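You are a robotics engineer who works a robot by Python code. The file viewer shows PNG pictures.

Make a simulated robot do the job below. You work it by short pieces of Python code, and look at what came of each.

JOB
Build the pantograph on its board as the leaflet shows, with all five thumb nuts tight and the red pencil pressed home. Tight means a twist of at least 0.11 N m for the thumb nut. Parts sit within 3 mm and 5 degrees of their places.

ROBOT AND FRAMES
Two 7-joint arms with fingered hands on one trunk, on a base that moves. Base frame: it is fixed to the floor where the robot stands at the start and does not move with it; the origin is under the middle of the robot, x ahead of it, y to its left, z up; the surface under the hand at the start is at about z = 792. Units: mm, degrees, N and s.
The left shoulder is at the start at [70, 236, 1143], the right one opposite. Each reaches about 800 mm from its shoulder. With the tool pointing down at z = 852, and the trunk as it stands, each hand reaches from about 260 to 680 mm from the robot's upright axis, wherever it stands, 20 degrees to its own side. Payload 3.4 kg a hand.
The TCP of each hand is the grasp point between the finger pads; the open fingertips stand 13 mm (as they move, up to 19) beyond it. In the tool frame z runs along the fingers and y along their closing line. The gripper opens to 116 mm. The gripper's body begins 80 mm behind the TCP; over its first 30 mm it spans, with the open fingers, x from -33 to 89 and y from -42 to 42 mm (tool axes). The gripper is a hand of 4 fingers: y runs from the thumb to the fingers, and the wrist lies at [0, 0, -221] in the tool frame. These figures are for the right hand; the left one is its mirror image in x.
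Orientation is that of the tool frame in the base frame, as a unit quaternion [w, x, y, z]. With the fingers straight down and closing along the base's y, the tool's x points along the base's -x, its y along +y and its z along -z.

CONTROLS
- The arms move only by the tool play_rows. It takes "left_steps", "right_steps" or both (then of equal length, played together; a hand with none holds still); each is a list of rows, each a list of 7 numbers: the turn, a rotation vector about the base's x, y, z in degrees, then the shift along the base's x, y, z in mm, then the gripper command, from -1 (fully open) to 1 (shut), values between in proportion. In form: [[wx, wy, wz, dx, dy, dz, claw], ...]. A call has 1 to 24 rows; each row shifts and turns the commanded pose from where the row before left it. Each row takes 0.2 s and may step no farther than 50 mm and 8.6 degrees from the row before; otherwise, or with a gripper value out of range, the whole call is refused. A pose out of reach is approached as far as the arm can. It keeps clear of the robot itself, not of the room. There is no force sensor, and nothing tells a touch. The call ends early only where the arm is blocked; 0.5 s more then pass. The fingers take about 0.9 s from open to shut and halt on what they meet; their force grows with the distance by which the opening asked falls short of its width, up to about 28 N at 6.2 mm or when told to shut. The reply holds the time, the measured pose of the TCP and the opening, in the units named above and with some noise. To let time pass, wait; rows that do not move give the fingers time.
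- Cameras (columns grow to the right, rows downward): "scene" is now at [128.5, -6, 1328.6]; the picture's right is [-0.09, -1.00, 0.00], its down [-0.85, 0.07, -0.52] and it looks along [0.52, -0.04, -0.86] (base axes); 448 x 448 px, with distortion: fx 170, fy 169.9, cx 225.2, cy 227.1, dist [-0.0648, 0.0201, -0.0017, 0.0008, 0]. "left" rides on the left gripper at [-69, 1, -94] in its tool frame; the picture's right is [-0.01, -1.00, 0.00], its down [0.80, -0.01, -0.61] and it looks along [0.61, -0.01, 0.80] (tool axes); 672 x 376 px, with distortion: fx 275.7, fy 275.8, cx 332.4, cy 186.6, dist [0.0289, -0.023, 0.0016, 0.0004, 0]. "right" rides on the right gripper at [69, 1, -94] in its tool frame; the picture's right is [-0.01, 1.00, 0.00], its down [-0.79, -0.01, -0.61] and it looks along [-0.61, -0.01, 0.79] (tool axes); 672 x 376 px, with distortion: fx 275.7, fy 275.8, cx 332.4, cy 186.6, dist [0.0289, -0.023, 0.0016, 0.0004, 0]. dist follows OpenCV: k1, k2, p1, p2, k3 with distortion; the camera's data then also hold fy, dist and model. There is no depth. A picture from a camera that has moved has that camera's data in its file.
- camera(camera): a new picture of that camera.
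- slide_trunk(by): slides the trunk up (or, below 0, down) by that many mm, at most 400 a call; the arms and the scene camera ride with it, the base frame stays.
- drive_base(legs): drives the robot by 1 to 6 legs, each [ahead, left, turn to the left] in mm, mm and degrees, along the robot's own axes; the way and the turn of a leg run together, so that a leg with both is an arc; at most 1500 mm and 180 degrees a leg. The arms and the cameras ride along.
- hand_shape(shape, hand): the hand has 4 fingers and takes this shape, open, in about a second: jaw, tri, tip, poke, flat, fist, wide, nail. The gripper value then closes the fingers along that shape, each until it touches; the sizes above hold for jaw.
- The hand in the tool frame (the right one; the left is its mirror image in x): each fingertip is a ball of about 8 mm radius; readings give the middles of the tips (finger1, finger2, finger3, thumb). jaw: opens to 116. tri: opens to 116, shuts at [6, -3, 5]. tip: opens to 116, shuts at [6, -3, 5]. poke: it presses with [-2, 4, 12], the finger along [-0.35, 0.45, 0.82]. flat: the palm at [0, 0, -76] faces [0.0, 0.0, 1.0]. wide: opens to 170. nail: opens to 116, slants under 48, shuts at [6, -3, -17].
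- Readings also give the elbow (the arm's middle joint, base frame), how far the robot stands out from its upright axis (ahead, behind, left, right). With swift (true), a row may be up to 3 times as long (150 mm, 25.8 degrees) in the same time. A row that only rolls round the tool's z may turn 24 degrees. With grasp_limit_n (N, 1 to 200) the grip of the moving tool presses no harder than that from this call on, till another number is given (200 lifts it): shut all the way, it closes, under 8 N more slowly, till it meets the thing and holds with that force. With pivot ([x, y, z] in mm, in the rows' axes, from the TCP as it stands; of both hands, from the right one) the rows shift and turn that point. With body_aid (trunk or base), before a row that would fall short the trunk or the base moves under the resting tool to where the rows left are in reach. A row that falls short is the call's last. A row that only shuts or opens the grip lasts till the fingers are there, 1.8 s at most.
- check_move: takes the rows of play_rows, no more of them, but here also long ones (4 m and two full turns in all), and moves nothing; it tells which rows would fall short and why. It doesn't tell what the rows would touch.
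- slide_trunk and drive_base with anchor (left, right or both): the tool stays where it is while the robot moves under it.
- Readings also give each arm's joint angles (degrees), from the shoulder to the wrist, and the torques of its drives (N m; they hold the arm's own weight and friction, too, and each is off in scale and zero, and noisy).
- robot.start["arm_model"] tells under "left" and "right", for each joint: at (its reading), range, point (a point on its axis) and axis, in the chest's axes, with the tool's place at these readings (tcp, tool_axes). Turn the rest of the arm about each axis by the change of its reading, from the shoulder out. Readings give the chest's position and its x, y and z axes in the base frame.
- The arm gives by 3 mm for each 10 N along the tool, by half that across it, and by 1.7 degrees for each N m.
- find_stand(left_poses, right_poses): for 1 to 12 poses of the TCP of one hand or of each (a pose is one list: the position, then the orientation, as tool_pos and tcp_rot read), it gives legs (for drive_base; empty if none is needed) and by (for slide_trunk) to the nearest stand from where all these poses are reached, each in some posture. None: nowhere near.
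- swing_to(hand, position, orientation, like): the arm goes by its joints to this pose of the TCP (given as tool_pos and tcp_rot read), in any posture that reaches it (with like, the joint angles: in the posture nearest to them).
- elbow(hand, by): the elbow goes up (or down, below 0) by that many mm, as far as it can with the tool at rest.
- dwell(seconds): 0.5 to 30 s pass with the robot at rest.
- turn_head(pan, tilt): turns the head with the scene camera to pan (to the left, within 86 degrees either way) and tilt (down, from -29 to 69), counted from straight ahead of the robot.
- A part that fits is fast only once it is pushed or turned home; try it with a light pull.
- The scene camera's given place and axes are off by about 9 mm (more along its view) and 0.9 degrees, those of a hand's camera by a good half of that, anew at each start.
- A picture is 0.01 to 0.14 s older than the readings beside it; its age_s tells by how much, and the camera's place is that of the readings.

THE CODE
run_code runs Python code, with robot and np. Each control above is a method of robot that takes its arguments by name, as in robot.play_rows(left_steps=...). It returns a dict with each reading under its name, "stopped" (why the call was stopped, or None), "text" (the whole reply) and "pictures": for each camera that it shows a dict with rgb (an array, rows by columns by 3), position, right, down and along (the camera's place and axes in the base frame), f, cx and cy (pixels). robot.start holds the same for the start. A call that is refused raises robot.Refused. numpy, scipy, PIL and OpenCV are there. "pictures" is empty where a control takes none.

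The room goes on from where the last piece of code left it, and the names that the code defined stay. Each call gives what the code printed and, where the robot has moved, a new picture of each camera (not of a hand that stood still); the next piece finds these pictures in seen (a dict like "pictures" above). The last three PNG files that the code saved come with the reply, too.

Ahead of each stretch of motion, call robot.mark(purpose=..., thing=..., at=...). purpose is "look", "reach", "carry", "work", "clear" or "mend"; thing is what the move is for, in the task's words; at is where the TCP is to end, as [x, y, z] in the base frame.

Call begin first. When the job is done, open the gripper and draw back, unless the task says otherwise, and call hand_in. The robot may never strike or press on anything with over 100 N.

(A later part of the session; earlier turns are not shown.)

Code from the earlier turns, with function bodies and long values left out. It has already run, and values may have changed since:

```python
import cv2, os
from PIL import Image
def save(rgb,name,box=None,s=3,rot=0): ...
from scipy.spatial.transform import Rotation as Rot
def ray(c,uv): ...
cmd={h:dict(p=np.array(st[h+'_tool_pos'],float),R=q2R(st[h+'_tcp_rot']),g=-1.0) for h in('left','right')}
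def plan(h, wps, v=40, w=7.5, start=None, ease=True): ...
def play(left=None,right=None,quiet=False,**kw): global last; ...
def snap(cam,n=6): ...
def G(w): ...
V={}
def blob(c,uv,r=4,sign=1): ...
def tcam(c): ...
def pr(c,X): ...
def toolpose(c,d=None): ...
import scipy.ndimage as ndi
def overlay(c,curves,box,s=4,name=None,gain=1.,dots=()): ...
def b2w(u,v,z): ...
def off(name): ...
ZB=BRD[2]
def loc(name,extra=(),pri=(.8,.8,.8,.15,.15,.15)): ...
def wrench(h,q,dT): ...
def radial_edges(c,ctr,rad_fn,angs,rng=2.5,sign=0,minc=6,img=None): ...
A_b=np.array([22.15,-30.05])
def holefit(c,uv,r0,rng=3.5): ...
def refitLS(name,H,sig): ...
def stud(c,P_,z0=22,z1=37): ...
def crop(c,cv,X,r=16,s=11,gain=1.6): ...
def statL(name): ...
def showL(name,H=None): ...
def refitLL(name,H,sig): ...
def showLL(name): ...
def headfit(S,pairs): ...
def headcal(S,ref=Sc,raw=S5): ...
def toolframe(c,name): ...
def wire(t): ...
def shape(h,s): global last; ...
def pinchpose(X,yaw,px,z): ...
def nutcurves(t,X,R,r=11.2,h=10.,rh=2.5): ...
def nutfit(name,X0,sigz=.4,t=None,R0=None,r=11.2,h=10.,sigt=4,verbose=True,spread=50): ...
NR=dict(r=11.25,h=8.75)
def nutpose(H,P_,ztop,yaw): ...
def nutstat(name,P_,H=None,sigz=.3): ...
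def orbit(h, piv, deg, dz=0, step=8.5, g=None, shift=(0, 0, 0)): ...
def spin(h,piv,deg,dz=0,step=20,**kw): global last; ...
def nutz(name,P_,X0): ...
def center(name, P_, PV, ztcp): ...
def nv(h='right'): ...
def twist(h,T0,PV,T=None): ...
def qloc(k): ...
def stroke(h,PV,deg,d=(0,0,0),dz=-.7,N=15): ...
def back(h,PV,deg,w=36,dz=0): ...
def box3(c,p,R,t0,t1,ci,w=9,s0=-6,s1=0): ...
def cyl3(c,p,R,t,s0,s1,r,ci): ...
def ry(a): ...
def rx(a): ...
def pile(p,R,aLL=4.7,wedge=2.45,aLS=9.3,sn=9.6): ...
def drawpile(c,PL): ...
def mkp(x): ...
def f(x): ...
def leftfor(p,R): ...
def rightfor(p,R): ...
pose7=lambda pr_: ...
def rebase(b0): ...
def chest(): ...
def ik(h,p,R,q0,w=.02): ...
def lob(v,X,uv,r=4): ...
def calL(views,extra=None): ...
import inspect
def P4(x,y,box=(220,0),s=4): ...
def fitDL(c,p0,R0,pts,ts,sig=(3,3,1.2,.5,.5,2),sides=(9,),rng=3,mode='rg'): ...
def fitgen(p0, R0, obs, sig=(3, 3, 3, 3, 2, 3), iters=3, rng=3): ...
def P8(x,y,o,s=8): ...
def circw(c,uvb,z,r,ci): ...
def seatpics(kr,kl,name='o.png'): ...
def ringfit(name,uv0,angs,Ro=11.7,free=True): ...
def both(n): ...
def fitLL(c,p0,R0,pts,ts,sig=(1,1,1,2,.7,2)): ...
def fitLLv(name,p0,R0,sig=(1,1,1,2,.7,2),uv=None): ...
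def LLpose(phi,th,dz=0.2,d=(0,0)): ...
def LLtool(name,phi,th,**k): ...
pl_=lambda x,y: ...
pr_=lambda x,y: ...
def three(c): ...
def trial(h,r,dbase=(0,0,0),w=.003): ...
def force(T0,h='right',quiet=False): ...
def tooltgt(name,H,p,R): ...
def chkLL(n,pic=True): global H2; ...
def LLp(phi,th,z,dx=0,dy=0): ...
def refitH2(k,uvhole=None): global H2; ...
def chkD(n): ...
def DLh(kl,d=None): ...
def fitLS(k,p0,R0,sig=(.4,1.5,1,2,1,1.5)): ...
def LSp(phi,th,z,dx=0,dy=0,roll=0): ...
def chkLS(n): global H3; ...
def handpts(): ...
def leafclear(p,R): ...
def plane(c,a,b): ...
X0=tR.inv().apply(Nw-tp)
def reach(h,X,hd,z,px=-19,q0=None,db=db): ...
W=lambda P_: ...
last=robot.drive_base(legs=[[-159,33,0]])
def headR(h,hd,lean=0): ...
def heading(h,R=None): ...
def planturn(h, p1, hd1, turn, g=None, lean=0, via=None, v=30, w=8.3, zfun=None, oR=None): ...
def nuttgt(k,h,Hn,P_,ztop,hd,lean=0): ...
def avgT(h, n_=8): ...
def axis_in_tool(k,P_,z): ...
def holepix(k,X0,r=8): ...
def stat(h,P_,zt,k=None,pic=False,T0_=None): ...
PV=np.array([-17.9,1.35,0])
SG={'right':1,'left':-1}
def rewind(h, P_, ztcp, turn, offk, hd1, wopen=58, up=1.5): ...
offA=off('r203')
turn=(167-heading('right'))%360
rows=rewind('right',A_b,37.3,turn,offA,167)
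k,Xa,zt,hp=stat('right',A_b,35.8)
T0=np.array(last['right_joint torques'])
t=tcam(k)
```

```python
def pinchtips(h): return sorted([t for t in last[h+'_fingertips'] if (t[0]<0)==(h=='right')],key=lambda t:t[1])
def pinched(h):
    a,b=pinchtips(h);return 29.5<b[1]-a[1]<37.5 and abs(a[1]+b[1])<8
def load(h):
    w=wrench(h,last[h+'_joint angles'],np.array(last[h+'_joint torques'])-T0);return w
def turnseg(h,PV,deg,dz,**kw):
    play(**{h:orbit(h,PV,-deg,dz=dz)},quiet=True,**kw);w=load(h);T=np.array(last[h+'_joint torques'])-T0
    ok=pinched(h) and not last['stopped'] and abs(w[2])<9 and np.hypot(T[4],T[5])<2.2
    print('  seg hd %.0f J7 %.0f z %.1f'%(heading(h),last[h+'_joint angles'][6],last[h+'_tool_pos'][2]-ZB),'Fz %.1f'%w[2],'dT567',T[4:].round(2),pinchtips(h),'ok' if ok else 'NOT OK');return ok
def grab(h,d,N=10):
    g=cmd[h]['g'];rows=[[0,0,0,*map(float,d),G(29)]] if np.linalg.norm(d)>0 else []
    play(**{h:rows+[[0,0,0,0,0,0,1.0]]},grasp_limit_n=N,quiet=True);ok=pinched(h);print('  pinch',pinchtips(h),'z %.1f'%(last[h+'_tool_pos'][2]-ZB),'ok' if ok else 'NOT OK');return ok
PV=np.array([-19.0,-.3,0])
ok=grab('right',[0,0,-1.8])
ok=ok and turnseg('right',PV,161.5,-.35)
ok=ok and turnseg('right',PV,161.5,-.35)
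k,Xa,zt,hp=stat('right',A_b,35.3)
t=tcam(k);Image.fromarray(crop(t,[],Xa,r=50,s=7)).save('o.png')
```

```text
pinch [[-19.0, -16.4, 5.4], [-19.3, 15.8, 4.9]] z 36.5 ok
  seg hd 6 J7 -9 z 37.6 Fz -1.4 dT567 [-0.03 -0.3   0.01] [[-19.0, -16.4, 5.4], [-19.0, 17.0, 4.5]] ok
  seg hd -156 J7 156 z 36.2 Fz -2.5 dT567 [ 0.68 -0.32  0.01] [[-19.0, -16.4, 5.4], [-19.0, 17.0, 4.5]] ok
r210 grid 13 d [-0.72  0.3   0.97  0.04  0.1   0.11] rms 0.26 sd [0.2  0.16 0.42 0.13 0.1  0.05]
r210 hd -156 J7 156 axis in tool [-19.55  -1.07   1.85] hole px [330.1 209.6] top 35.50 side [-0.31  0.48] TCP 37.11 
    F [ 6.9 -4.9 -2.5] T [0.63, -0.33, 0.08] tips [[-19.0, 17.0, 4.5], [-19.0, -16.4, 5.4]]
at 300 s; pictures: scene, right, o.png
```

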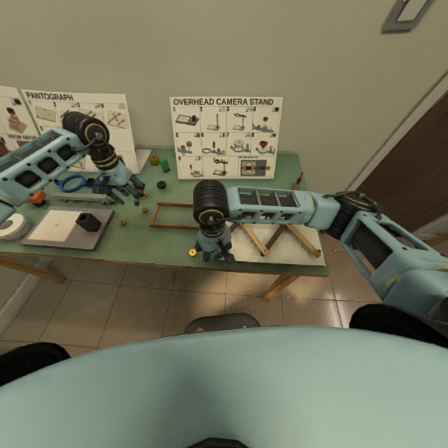

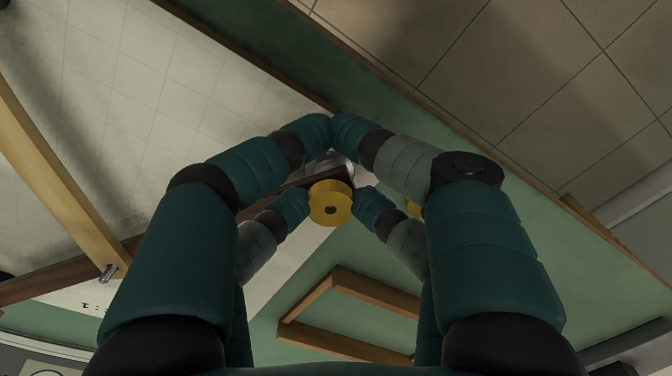

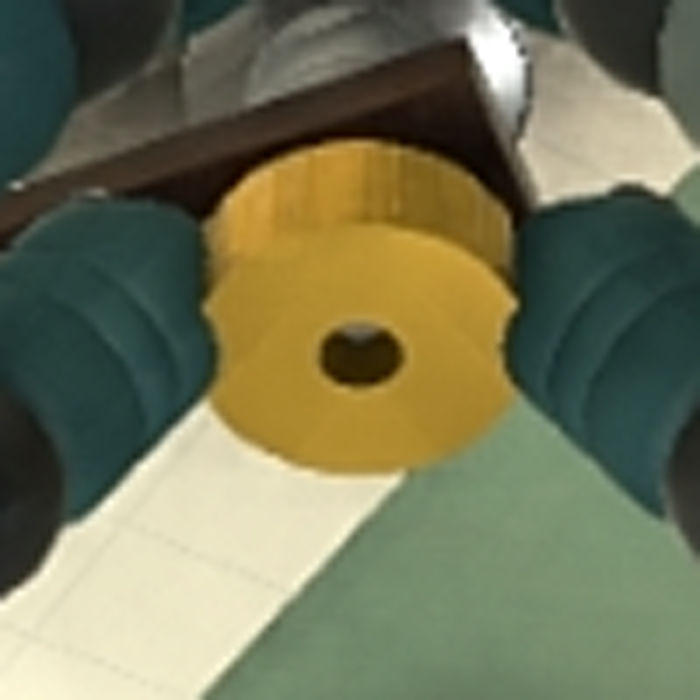

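```python
tiles=[]
def tile(k,Xa,r=42,s=6):
    tiles.append(crop(tcam(k),[],Xa,r=r,s=s))
def showtiles(n_=3):
    T=tiles[:];
    while len(T)%n_: T.append(np.zeros_like(T[0]))
    Image.fromarray(np.vstack([np.hstack(T[i:i+n_]) for i in range(0,len(T),n_)])).save('o.png');tiles.clear()
S={}
def regrip(h,P_,hd0,ztcp,zt,N=10):
    global T0
    turn=(hd0-heading(h))%360
    if turn<100 and S.get('long',True): turn+=360 if abs(last[h+'_joint angles'][6]-SG[h]*(turn+360))<168 else 0
    play(**{h:rewind(h,P_,ztcp+.3,turn,S['off'],hd0)},quiet=True)
    if last['stopped']: return None
    T0=np.array(last[h+'_joint torques']);k,Xa,z,hp=stat(h,P_,zt);tile(k,Xa);S['off']=off(k)
    tp,tR=toolpose(V[k]);ex=Xa[0]+18.7*SG[h];ey=Xa[1];ez=ztcp-(tp[2]-ZB)
    if abs(ex)>3 or abs(ey)>3 or abs(ez)>3 or abs(z-zt)>1.6: print('  CHECK',ex,ey,ez,z);return None
    d=np.zeros(3);PV=np.array([Xa[0],Xa[1],0.])
    if abs(ex)>1.0: d+=tR.apply([ex*.8,0,0]);PV[0]-=ex*.8
    if abs(ey)>1.0: d+=tR.apply([0,ey*.8,0]);PV[1]-=ey*.8
    d[2]=ez if abs(ez)>.5 else 0
    if not grab(h,d,N): return None
    S['z']=z;return PV
def cycle(h,P_,hd0,ztcp,zt,deg=323,dz=-.9,N=10,segs=2):
    PV=regrip(h,P_,hd0,ztcp,zt,N)
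    if PV is None: return False
    for i in range(segs):
        if not turnseg(h,PV,deg/segs,dz/segs): return False
    S['PV']=PV;return True
S['off']=off('r209')
ok=cycle('right',A_b,167,36.9,35.4)
ok=ok and cycle('right',A_b,167,36.8,34.7)
k,Xa,zt,hp=stat('right',A_b,34);tile(k,Xa);showtiles();print(ok)
```

```text
r211 grid 26 d [-0.09  0.55  0.16 -0.01  0.01  0.03] rms 0.2 sd [0.42 0.23 0.44 0.11 0.09 0.07]
r211 hd 167 J7 -162 axis in tool [-18.99  -0.69   2.1 ] hole px [330.2 208.3] top 35.55 side [0.02 0.29] TCP 37.54 
    F [0. 0. 0.] T [-0.02, 0.01, 0.15] tips [[-18.8, 24.4, 4.0], [-18.5, -23.7, 4.2]]
  pinch [[-19.4, -16.8, 3.9], [-18.9, 16.1, 4.1]] z 36.0 ok
  seg hd 5 J7 -8 z 37.9 Fz -1.9 dT567 [-0.32  0.29 -0.04] [[-19.4, -16.8, 3.9], [-18.9, 16.1, 4.1]] ok
  seg hd -156 J7 156 z 36.6 Fz -1.4 dT567 [0.22 0.27 0.  ] [[-19.2, -15.8, 3.8], [-18.9, 16.1, 4.1]] ok
r212 grid 26 d [-0.42 -0.03 -0.32  0.02  0.02 -0.  ] rms 0.21 sd [0.42 0.23 0.45 0.11 0.1  0.08]
r212 hd 167 J7 -162 axis in tool [-17.9   -0.09   3.38] hole px [331.3 205.5] top 35.40 side [0.01 0.19] TCP 38.09 
    F [0. 0. 0.] T [0.02, -0.02, 0.02] tips [[-18.6, 21.7, 4.4], [-19.0, -22.2, 3.8]]
  pinch [[-19.2, -17.4, 4.6], [-19.3, 17.4, 3.9]] z 35.8 ok
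  seg hd 5 J7 -8 z 36.2 Fz -0.9 dT567 [-2.09  0.24  0.22] [[-19.4, -16.3, 4.6], [-18.6, 15.6, 4.3]] ok
  seg hd -156 J7 157 z 36.8 Fz 0.1 dT567 [-0.07  0.15  0.1 ] [[-19.5, -17.5, 4.2], [-18.6, 15.6, 4.3]] ok
r213 grid 14 d [-0.12 -0.15  1.02  0.04  0.13  0.09] rms 0.27 sd [0.2  0.16 0.42 0.12 0.11 0.05]
r213 hd -156 J7 157 axis in tool [-19.51  -0.54   3.36] hole px [331.1 208.6] top 35.02 side [-0.29  0.43] TCP 37.40 
    F [4.8 4.3 0.1] T [-0.05, 0.13, 0.12] tips [[-18.6, 15.6, 4.3], [-19.5, -17.5, 4.2]]
True
at 332 s; pictures: scene, o.png
```

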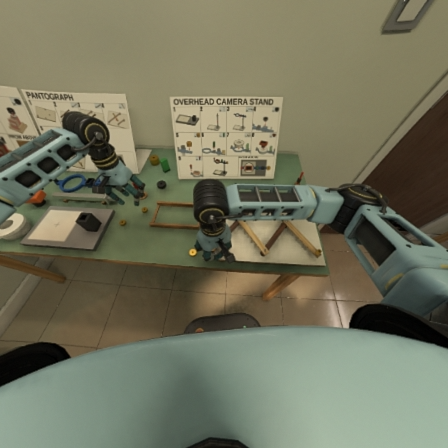

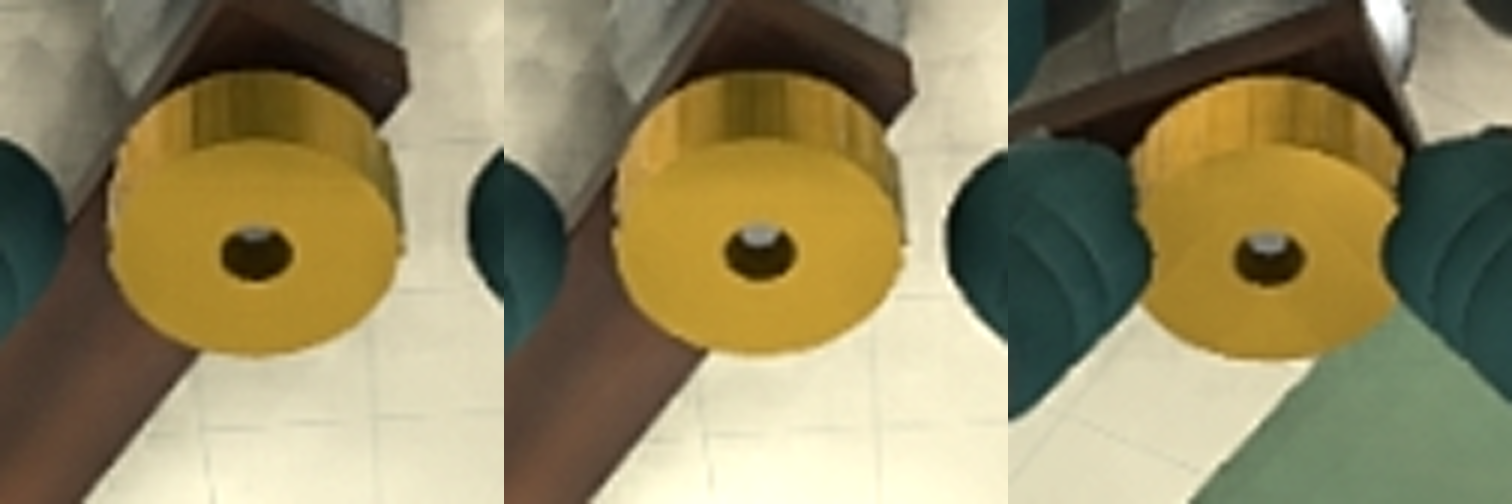

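```python
def tipdepth(k,X0,pic=None,rh=2.8,rt=1.55):
    # depth of the stud's tip under the nut's top, from the bright patch seen in the hole
    t=tcam(k);im=V[k]['rgb'].astype('f4');X0=np.array(X0,float)
    yel=(im[...,0]-im[...,2]);u0=blob(t,pr(t,X0)[0],8)
    ctr=u0.copy()
    for it in range(3):
        e_=radial_edges(t,ctr,lambda a:1/np.hypot(np.cos(a)/6,np.sin(a)/4.6),np.linspace(-np.pi,np.pi,36,endpoint=False),2.2,1,3,img=yel)
        (cx,cy),(a,b),an=cv2.fitEllipse(e_.astype('f4'));ctr=np.array([cx,cy])
    s_=np.arange(-9,9,.1);pts=np.stack([ctr[0]+np.array([-.7,0,.7])[None,:]+0*s_[:,None],ctr[1]+s_[:,None]+np.zeros(3)],-1).astype('f4')
    pf=cv2.remap(im[...,2],pts[...,0],pts[...,1],cv2.INTER_CUBIC).mean(1);g=ndi.gaussian_filter1d(pf,4,order=1);j=np.argmin(np.where(np.abs(s_)<7,g,0))
    d=ray(t,ctr);X=t['position']+d*(X0[2]-t['position'][2])/d[2];sx=np.sign(X[0]-t['position'][0])
    ds=np.arange(-4,7,.05);v=pr(t,X+np.stack([np.full_like(ds,sx*rt),0*ds,ds],1))[:,1];dep=ds[np.argmin(np.abs(v-(ctr[1]+s_[j])))]
    return round(float(dep),2),ctr.round(2),(round(a,1),round(b,1)),X
for kk in['r208','r209','r210','r211','r212','r213']:
    print(kk,tipdepth(kk,axis_in_tool(kk,A_b,35.5))[:3])
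```

```text
r208 (4.05, array([333.05, 204.84]), (8.8, 11.4))
r209 (4.05, array([330.41, 207.13]), (8.8, 11.3))
r210 (3.45, array([329.96, 209.31]), (9.0, 11.7))
r211 (3.35, array([330.17, 207.79]), (8.9, 11.5))
r212 (2.5, array([331.17, 204.5 ]), (9.0, 11.4))
r213 (2.45, array([330.98, 207.65]), (8.7, 11.5))
at 332 s; pictures: none, as the robot has not moved
```

```python
ims=[]
for kk in ['r60','r61','r62','r63','r64','r65','r66','r67','l0','l1','l2','l3']:
    if kk in V: ims.append(cv2.putText(cv2.resize(V[kk]['rgb'],(504,282)),kk,(5,20),0,.7,(255,0,0),2))
while len(ims)%3: ims.append(np.zeros_like(ims[0]))
Image.fromarray(np.vstack([np.hstack(ims[i:i+3]) for i in range(0,len(ims),3)])).save('o.png')
a=overlay(V['r83'],[],(280,332,316,362),14,gain=2);b=overlay(V['l83'],[],(246,114,282,144),14,gain=2);c_=overlay(V['r91'],[],(244,313,280,343),14,gain=2)
Image.fromarray(np.hstack([a,b,c_])).save('o2.png')
```

```text
at 332 s; pictures: o.png, o2.png
```

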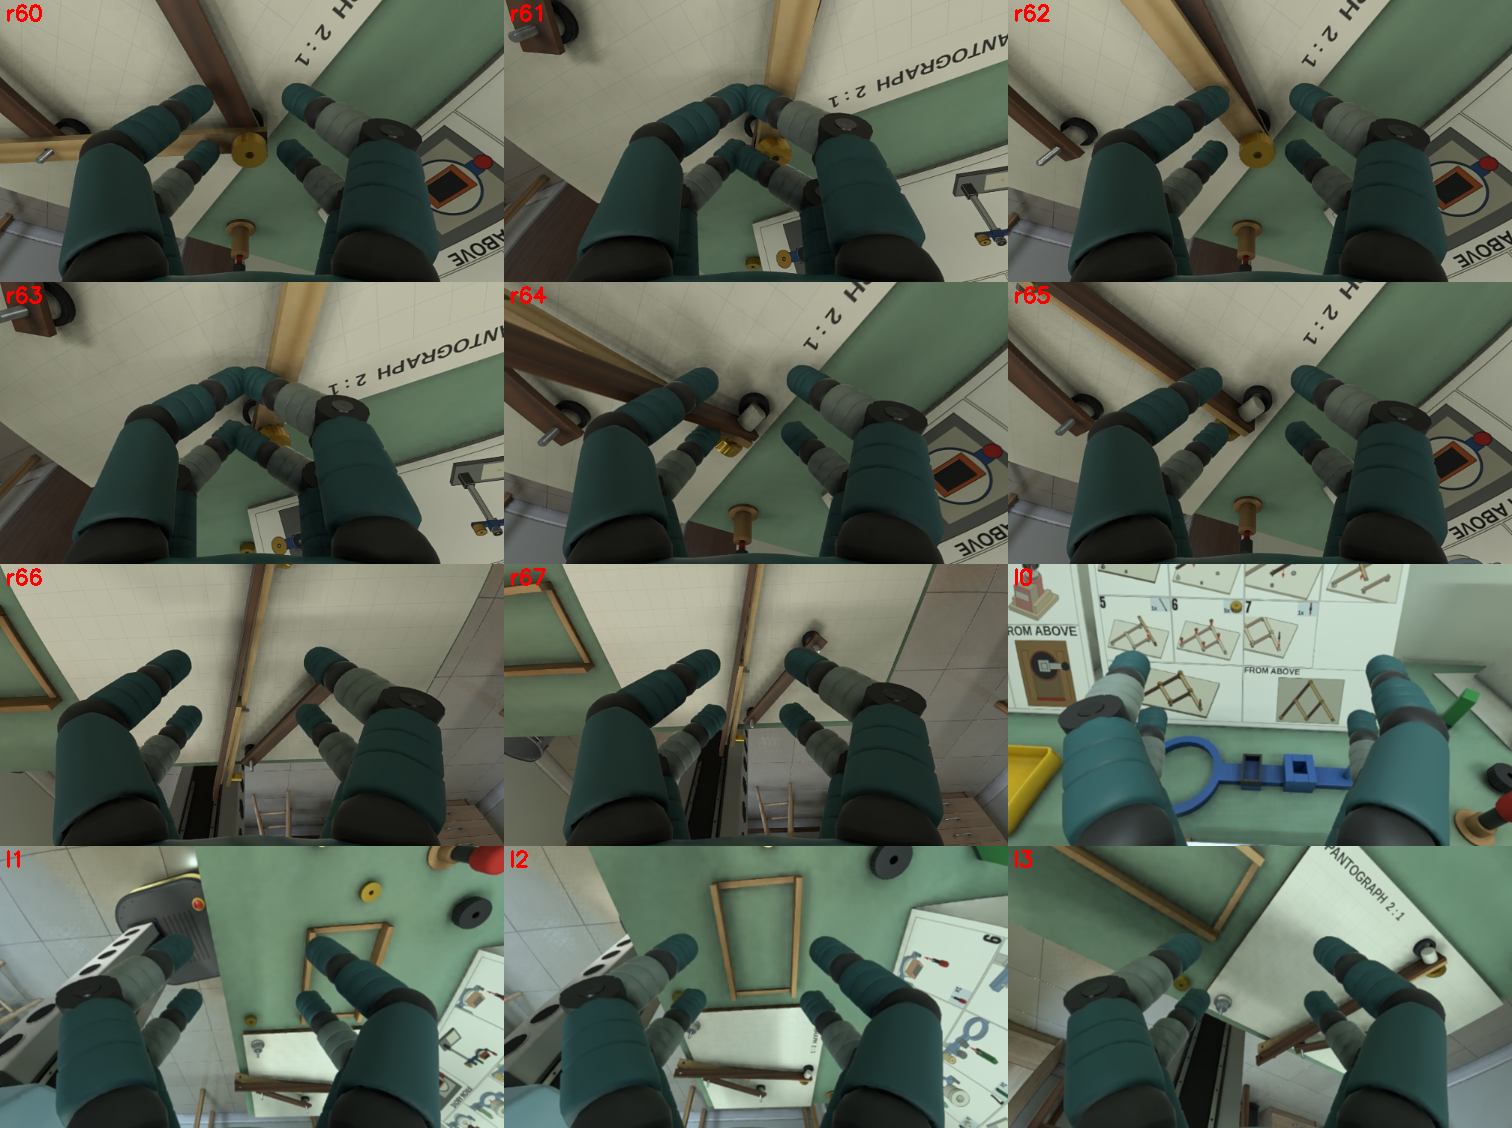

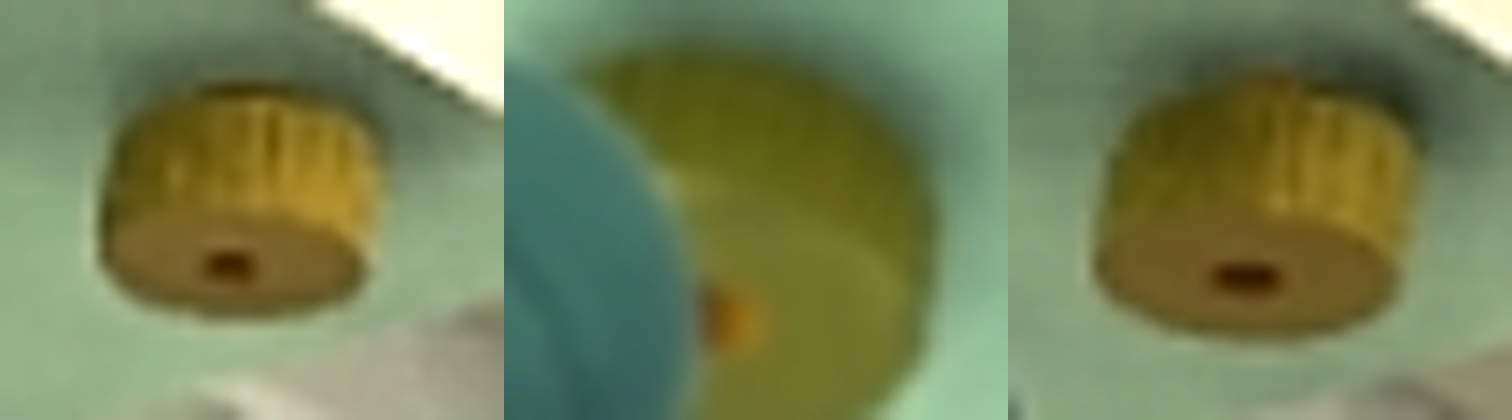

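```python
import inspect
k=nv('right');save(V[k]['rgb'],'a.png',s=2)
t=tcam(k);im=crop(t,[],np.array([-17.9,0,3.]),r=50,s=9,gain=1.5);Image.fromarray(im).save('b.png')
c=snap('scene');save(c['rgb'],'c.png',s=3)
print(k,list(V.keys())[-20:])
```

```text
r214 ['r118', 'r119', 'r120', 'r121', 'r122', 'r123', 'r201', 'r202', 'r203', 'r204', 'r205', 'r206', 'r207', 'r208', 'r209', 'r210', 'r211', 'r212', 'r213', 'r214']
at 332 s; pictures: a.png, b.png, c.png
```

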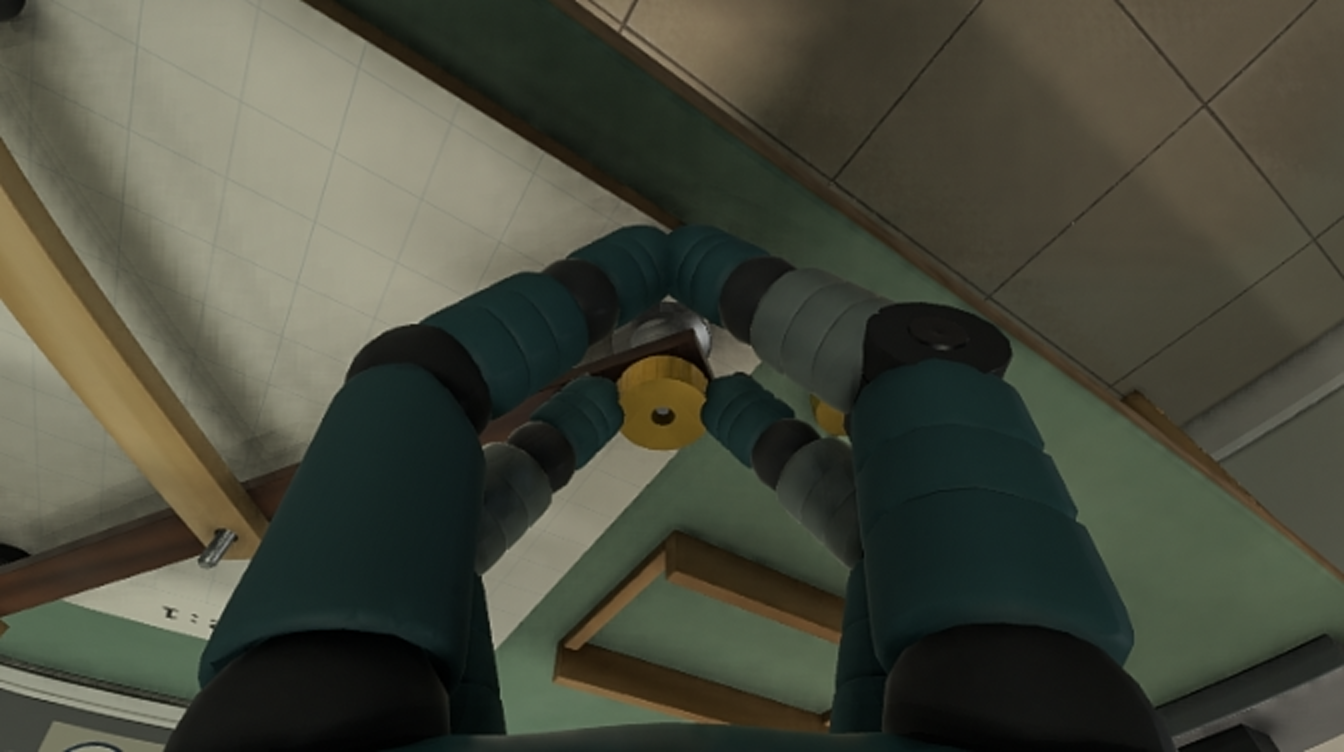

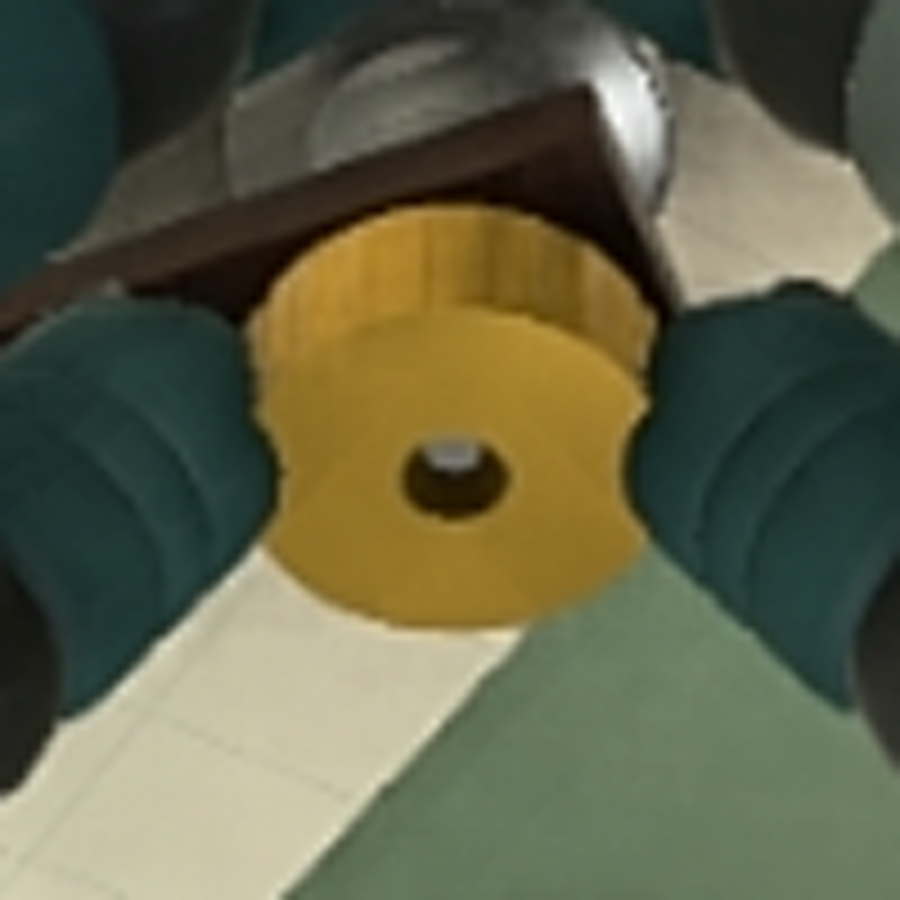

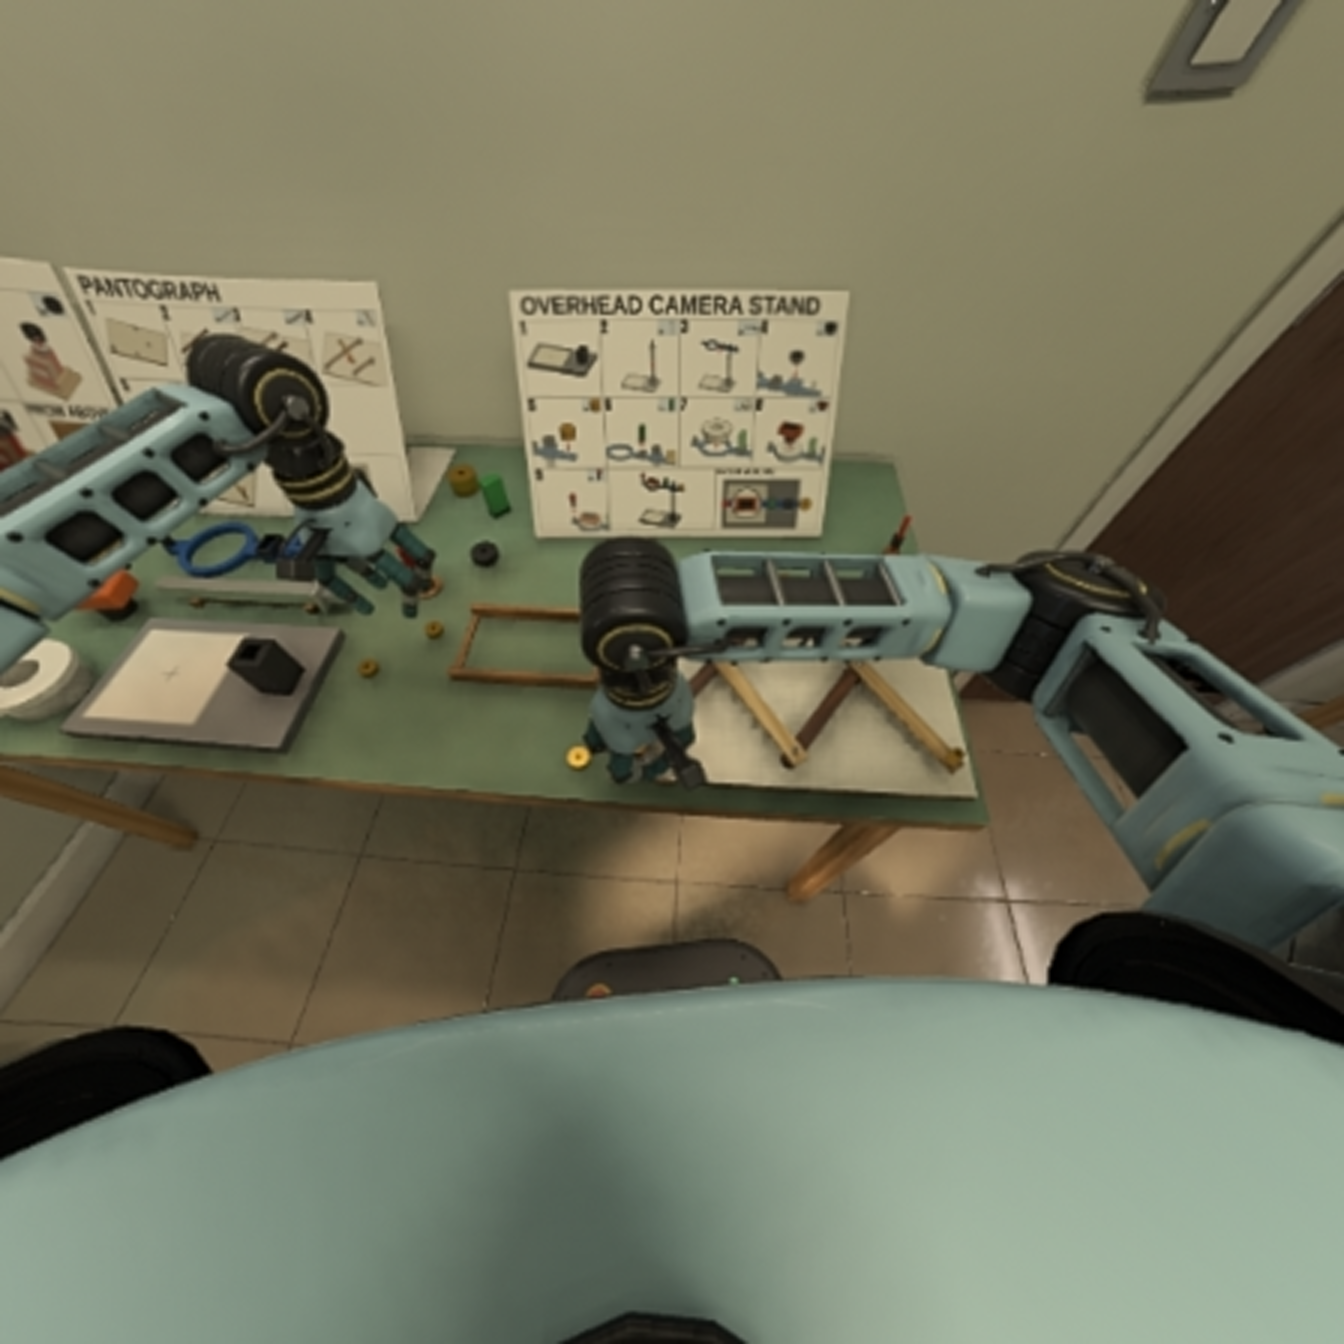

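```python
def Tavg(h,n=3):
    global last
    Ts=[np.array(last[h+'_joint torques'])]
    for i in range(n-1):
        last=robot.dwell(seconds=.5);Ts.append(np.array(last[h+'_joint torques']))
    return np.mean(Ts,0)
def facet(k,X0,r=11.25,depth=(2.5,6.5),span=70):
    # brightness along the nut's side that faces the camera, by angle (tool frame)
    t=tcam(k);im=V[k]['rgb'].astype('f4');u0=blob(t,pr(t,X0)[0],8);d=ray(t,u0);X=t['position']+d*(X0[2]-t['position'][2])/d[2]
    a0=0 if t['position'][0]>0 else 180;A=np.radians(a0+np.arange(-span,span+.1,.5));Z=np.linspace(*depth,9)
    P=np.array([[X+[r*np.cos(a),r*np.sin(a),z] for a in A] for z in Z]);uv=pr(t,P.reshape(-1,3)).reshape(len(Z),len(A),2).astype('f4')
    return np.degrees(A)-a0,cv2.remap(im[...,:2].sum(2),uv[...,0],uv[...,1],cv2.INTER_CUBIC).mean(0)
robot.mark(purpose='work',thing='thumb nut',at=[299,-62,828])
h='right';PV=S['PV'];ks=[k];Tl=[np.array(last[h+'_joint torques'])]
for i in range(2):
    rows=([[0,0,0,0,0,0,1.0]] if i==0 else [])+orbit(h,PV,-8)
    play(right=rows,quiet=True,grasp_limit_n=20)
    T=Tavg(h,2);Tl.append(T);ks.append(nv(h));print(last[h+'_joint angles'][6],T.round(2),pinchtips(h),last[h+'_tool_pos'],last['stopped'])
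    if not pinched(h): break
Image.fromarray(np.hstack([crop(tcam(k_),[],np.array([-17.9,0,3.]),r=40,s=8,gain=1.5) for k_ in ks])).save('b.png')
```

```text
164.6 [10.57  0.08  7.4   1.18 -0.34  0.17  0.27] [[-18.8, -15.1, 3.6], [-18.6, 15.6, 4.3]] [297.1, -58.4, 827.7] None
172.3 [10.72  0.62  6.86  1.2  -0.42  0.36  0.38] [[-18.8, -15.1, 3.6], [-18.6, 15.6, 4.3]] [297.2, -56.7, 827.4] None
at 334 s; pictures: scene, right, b.png
```

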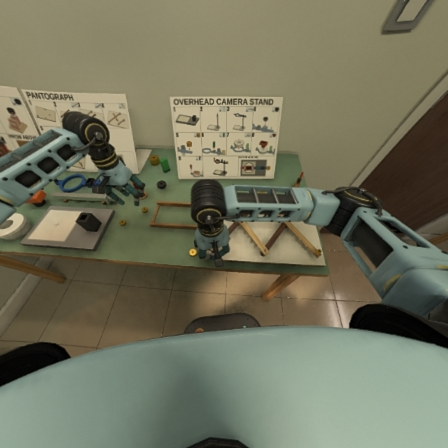

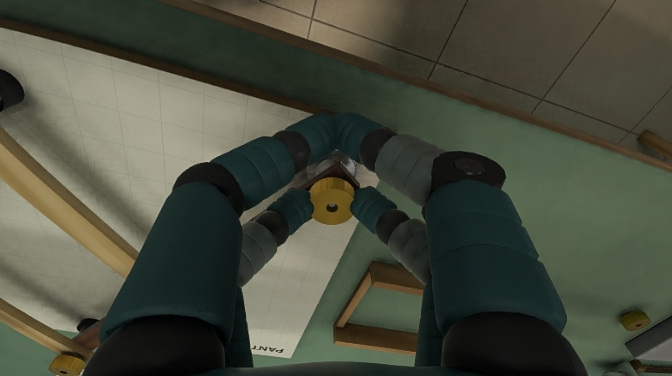

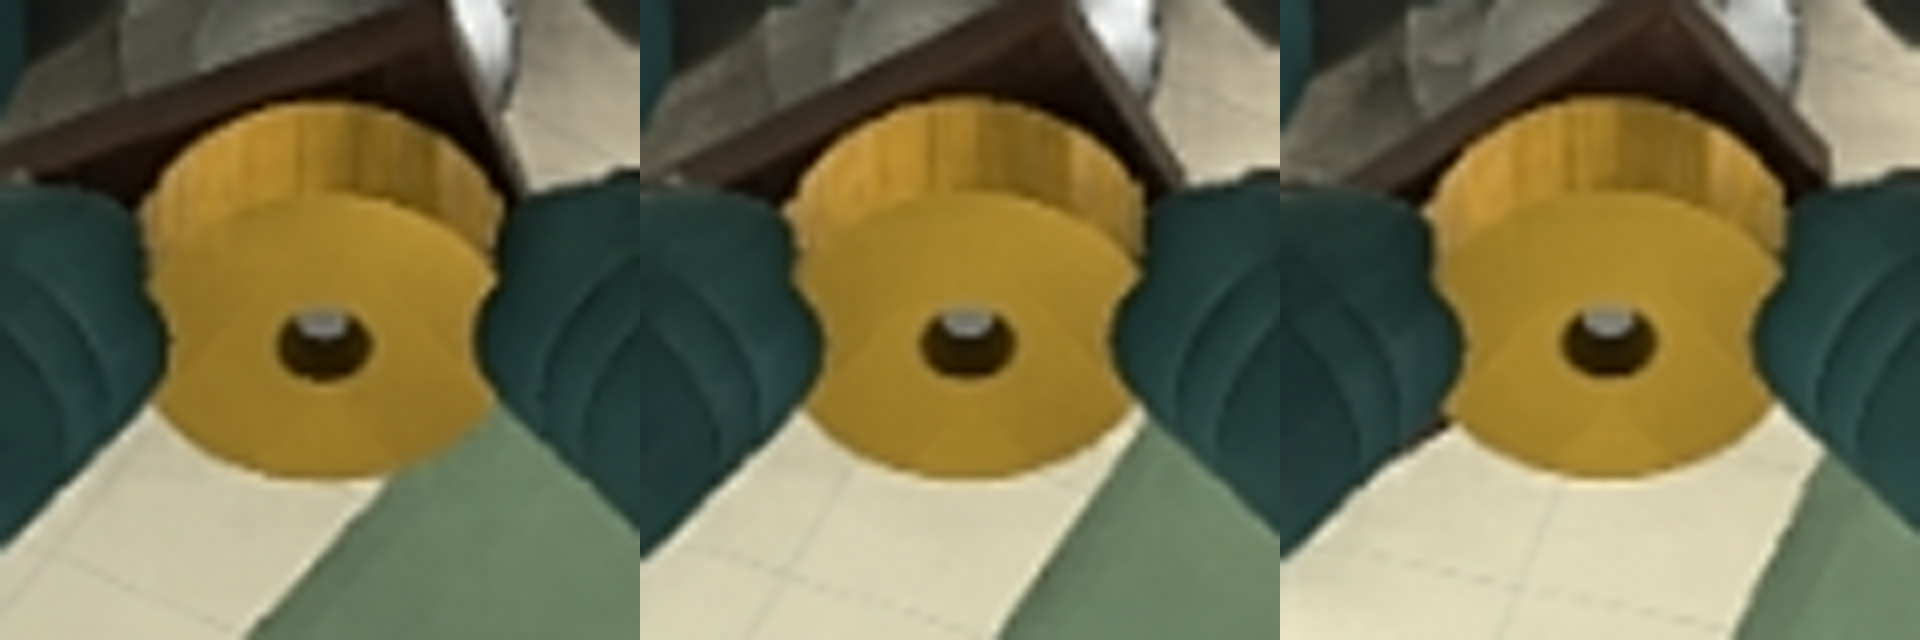

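```python
import matplotlib
matplotlib.use('Agg')
import matplotlib.pyplot as plt
def topsec(k,X0,rr=(4.2,8.5)):
    t=tcam(k);im=V[k]['rgb'].astype('f4');u0=blob(t,pr(t,X0)[0],8);d=ray(t,u0);X=t['position']+d*(X0[2]-t['position'][2])/d[2]
    A=np.radians(np.arange(0,360,1.));Rr=np.linspace(*rr,12)
    P=np.array([[X+[r*np.cos(a),r*np.sin(a),0] for a in A] for r in Rr]);uv=pr(t,P.reshape(-1,3)).reshape(len(Rr),len(A),2).astype('f4')
    return cv2.remap(im[...,:2].sum(2),uv[...,0],uv[...,1],cv2.INTER_CUBIC).mean(0)
X0=np.array([-17.9,0,2.])
fig,ax=plt.subplots(2,1,figsize=(12,8))
for k_ in ks:
    a,b=facet(k_,X0);ax[0].plot(a,b);ax[1].plot(topsec(k_,X0))
plt.savefig('a.png');plt.close()
```

```text
Traceback (most recent call last):
  File "code191", line 1, in <module>
    import matplotlib
ModuleNotFoundError: No module named 'matplotlib'
at 334 s; pictures: none, as the robot has not moved
```

```python
def plot(series,W=1400,H=350):
    im=np.full((H,W,3),255,'u1');lo=min(np.min(s) for s in series);hi=max(np.max(s) for s in series);cols=[(255,0,0),(0,160,0),(0,0,255),(0,0,0),(200,0,200),(0,180,180)]
    for i,s in enumerate(series):
        q=np.stack([np.linspace(0,W-1,len(s)),(hi-np.array(s))/(hi-lo+1e-9)*(H-20)+10],1);cv2.polylines(im,[np.round(q*16).astype(np.int32)],False,cols[i%6],1,cv2.LINE_AA,4)
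    return im
def topsec(k,X0,rr=(4.2,8.5)):
    t=tcam(k);im=V[k]['rgb'].astype('f4');u0=blob(t,pr(t,X0)[0],8);d=ray(t,u0);X=t['position']+d*(X0[2]-t['position'][2])/d[2]
    A=np.radians(np.arange(0,360,1.));Rr=np.linspace(*rr,12)
    P=np.array([[X+[r*np.cos(a),r*np.sin(a),0] for a in A] for r in Rr]);uv=pr(t,P.reshape(-1,3)).reshape(len(Rr),len(A),2).astype('f4')
    return cv2.remap(im[...,:2].sum(2),uv[...,0],uv[...,1],cv2.INTER_CUBIC).mean(0)
X0=np.array([-17.9,0,2.])
F_=[facet(k_,X0)[1] for k_ in ks];T_=[topsec(k_,X0) for k_ in ks]
Image.fromarray(np.vstack([plot(F_),plot([f-ndi.gaussian_filter1d(f,8) for f in F_]),plot(T_)])).save('a.png')
```

```text
at 334 s; pictures: a.png
```

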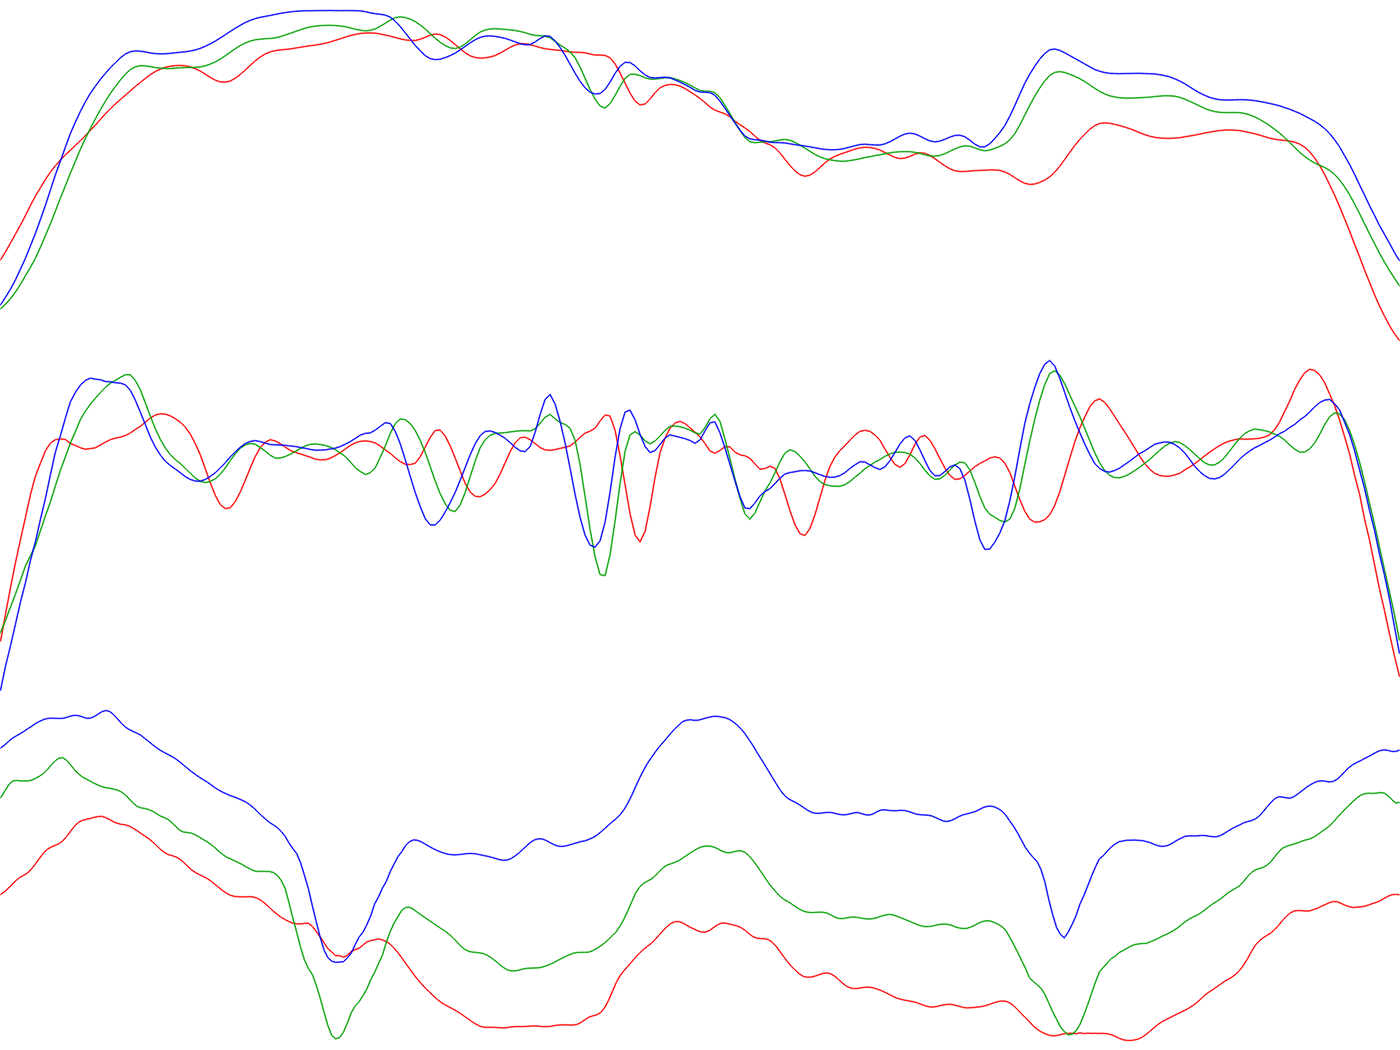

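```python
robot.mark(purpose='clear',thing='thumb nut',at=[297,-57,828])
qA=last['right_joint angles']
play(right=[[0,0,0,0,0,0,G(36)]],quiet=True)
Tb=Tavg('right',2);print(Tb.round(2),last['right_joint angles'],last['right_tool_pos'])
for T in Tl: print(twist('right',Tb,PV,T).round(2))
k=nv('right');loc(k);Xa=axis_in_tool(k,A_b,34.5);print(Xa,tipdepth(k,Xa))
Image.fromarray(crop(tcam(k),[],Xa,r=50,s=9,gain=1.5)).save('b.png')
```

```text
[10.86 -0.67  7.2   2.26  0.05  0.06  0.06] [65.9, 20.0, -81.3, 113.7, -110.8, 99.0, 172.7] [297.9, -57.0, 828.5]
[-0.62  0.38  0.67  0.05]
[-1.77  0.46  1.56  0.19]
[-2.06  1.32  2.17  0.29]
r217 grid 29 d [-0.77 -0.09 -0.21  0.01  0.04  0.09] rms 0.19 sd [0.13 0.14 0.2  0.05 0.07 0.04]
[-18.85   1.     2.45] (2.5, array([333.56, 206.58]), (8.7, 11.5), array([-18.39,   1.17,   2.45]))
at 336 s; pictures: scene, right, b.png
```

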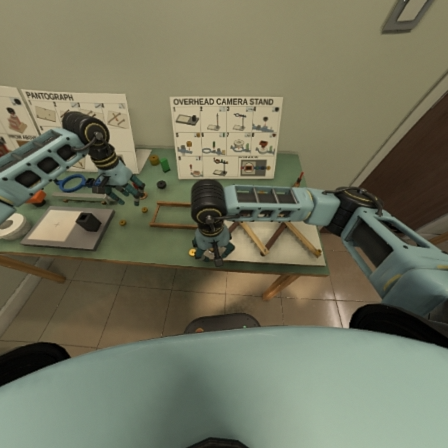

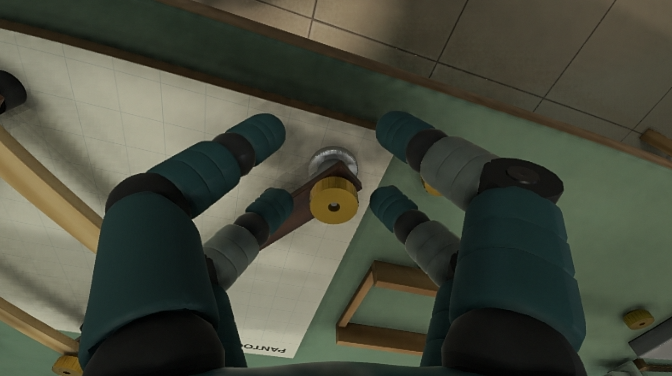

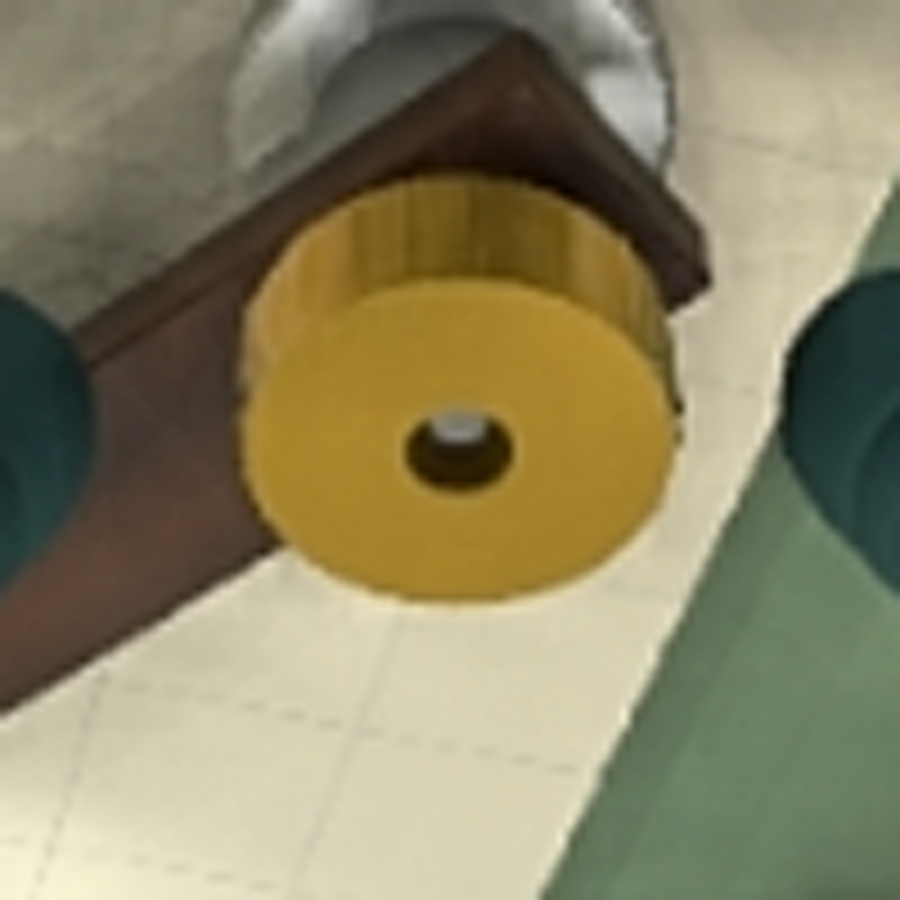

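```python
print(list(V.keys()))
import glob,os
print([(f,os.path.getsize(f)) for f in glob.glob('*.png')])
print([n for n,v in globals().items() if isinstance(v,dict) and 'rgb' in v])
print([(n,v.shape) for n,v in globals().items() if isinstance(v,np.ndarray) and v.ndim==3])
```

```text
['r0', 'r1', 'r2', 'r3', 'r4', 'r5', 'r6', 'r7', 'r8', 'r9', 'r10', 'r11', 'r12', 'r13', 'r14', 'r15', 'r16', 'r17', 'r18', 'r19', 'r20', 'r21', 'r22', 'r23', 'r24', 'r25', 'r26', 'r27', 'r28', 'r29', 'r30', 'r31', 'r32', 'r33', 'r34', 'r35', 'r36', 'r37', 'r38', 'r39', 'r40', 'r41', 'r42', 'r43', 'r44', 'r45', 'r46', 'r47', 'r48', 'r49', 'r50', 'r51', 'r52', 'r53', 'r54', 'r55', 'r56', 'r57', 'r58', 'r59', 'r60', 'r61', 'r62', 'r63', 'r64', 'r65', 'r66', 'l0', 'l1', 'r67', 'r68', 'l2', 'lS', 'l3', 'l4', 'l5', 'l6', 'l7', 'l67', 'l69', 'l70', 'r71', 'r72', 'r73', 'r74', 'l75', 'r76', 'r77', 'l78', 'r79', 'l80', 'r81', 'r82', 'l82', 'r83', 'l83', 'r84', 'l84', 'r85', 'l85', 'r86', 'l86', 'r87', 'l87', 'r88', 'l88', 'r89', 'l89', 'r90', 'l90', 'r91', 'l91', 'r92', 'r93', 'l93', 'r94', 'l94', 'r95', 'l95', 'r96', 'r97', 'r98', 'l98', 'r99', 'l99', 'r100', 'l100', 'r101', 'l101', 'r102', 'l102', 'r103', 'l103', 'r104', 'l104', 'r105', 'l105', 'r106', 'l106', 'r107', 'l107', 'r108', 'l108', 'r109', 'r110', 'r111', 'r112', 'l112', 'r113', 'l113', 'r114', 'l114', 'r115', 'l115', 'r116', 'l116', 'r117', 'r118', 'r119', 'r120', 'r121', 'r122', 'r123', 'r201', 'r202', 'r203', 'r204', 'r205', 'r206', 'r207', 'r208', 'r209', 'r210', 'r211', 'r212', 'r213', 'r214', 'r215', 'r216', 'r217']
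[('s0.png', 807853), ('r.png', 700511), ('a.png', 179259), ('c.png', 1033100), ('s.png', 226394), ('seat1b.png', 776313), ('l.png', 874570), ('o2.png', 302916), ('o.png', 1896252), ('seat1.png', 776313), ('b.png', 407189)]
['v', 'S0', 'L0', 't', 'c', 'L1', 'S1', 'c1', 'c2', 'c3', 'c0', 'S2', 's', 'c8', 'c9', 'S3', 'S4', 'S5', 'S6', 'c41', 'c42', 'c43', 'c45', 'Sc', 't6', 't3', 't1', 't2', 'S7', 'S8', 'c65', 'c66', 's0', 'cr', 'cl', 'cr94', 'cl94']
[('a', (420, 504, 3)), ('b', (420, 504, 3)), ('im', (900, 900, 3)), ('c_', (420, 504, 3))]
at 336 s; pictures: none, as the robot has not moved
```

```python
ims=[]
for n in ['L0','L1','S0','S1','S2','S3']:
    r=globals()[n]['rgb'];print(n,r.shape,globals()[n]['position']);ims.append(cv2.resize(r,(600,int(600*r.shape[0]/r.shape[1]))))
ims=[np.pad(i,((0,600-i.shape[0]),(0,0),(0,0))) for i in ims]
Image.fromarray(np.vstack([np.hstack(ims[:3]),np.hstack(ims[3:])])).save('a.png')
```

```text
L0 (376, 672, 3) [ 583.3  261.7 1158.5]
L1 (376, 672, 3) [ 562.8  475.7 1087.3]
S0 (448, 448, 3) [ 128.5   -6.  1328.6]
S1 (448, 448, 3) [ 127.8   -5.1 1331.6]
S2 (448, 448, 3) [ 128.3   -3.5 1332.5]
S3 (448, 448, 3) [ 126.7   -4.8 1332.6]
at 336 s; pictures: a.png
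```

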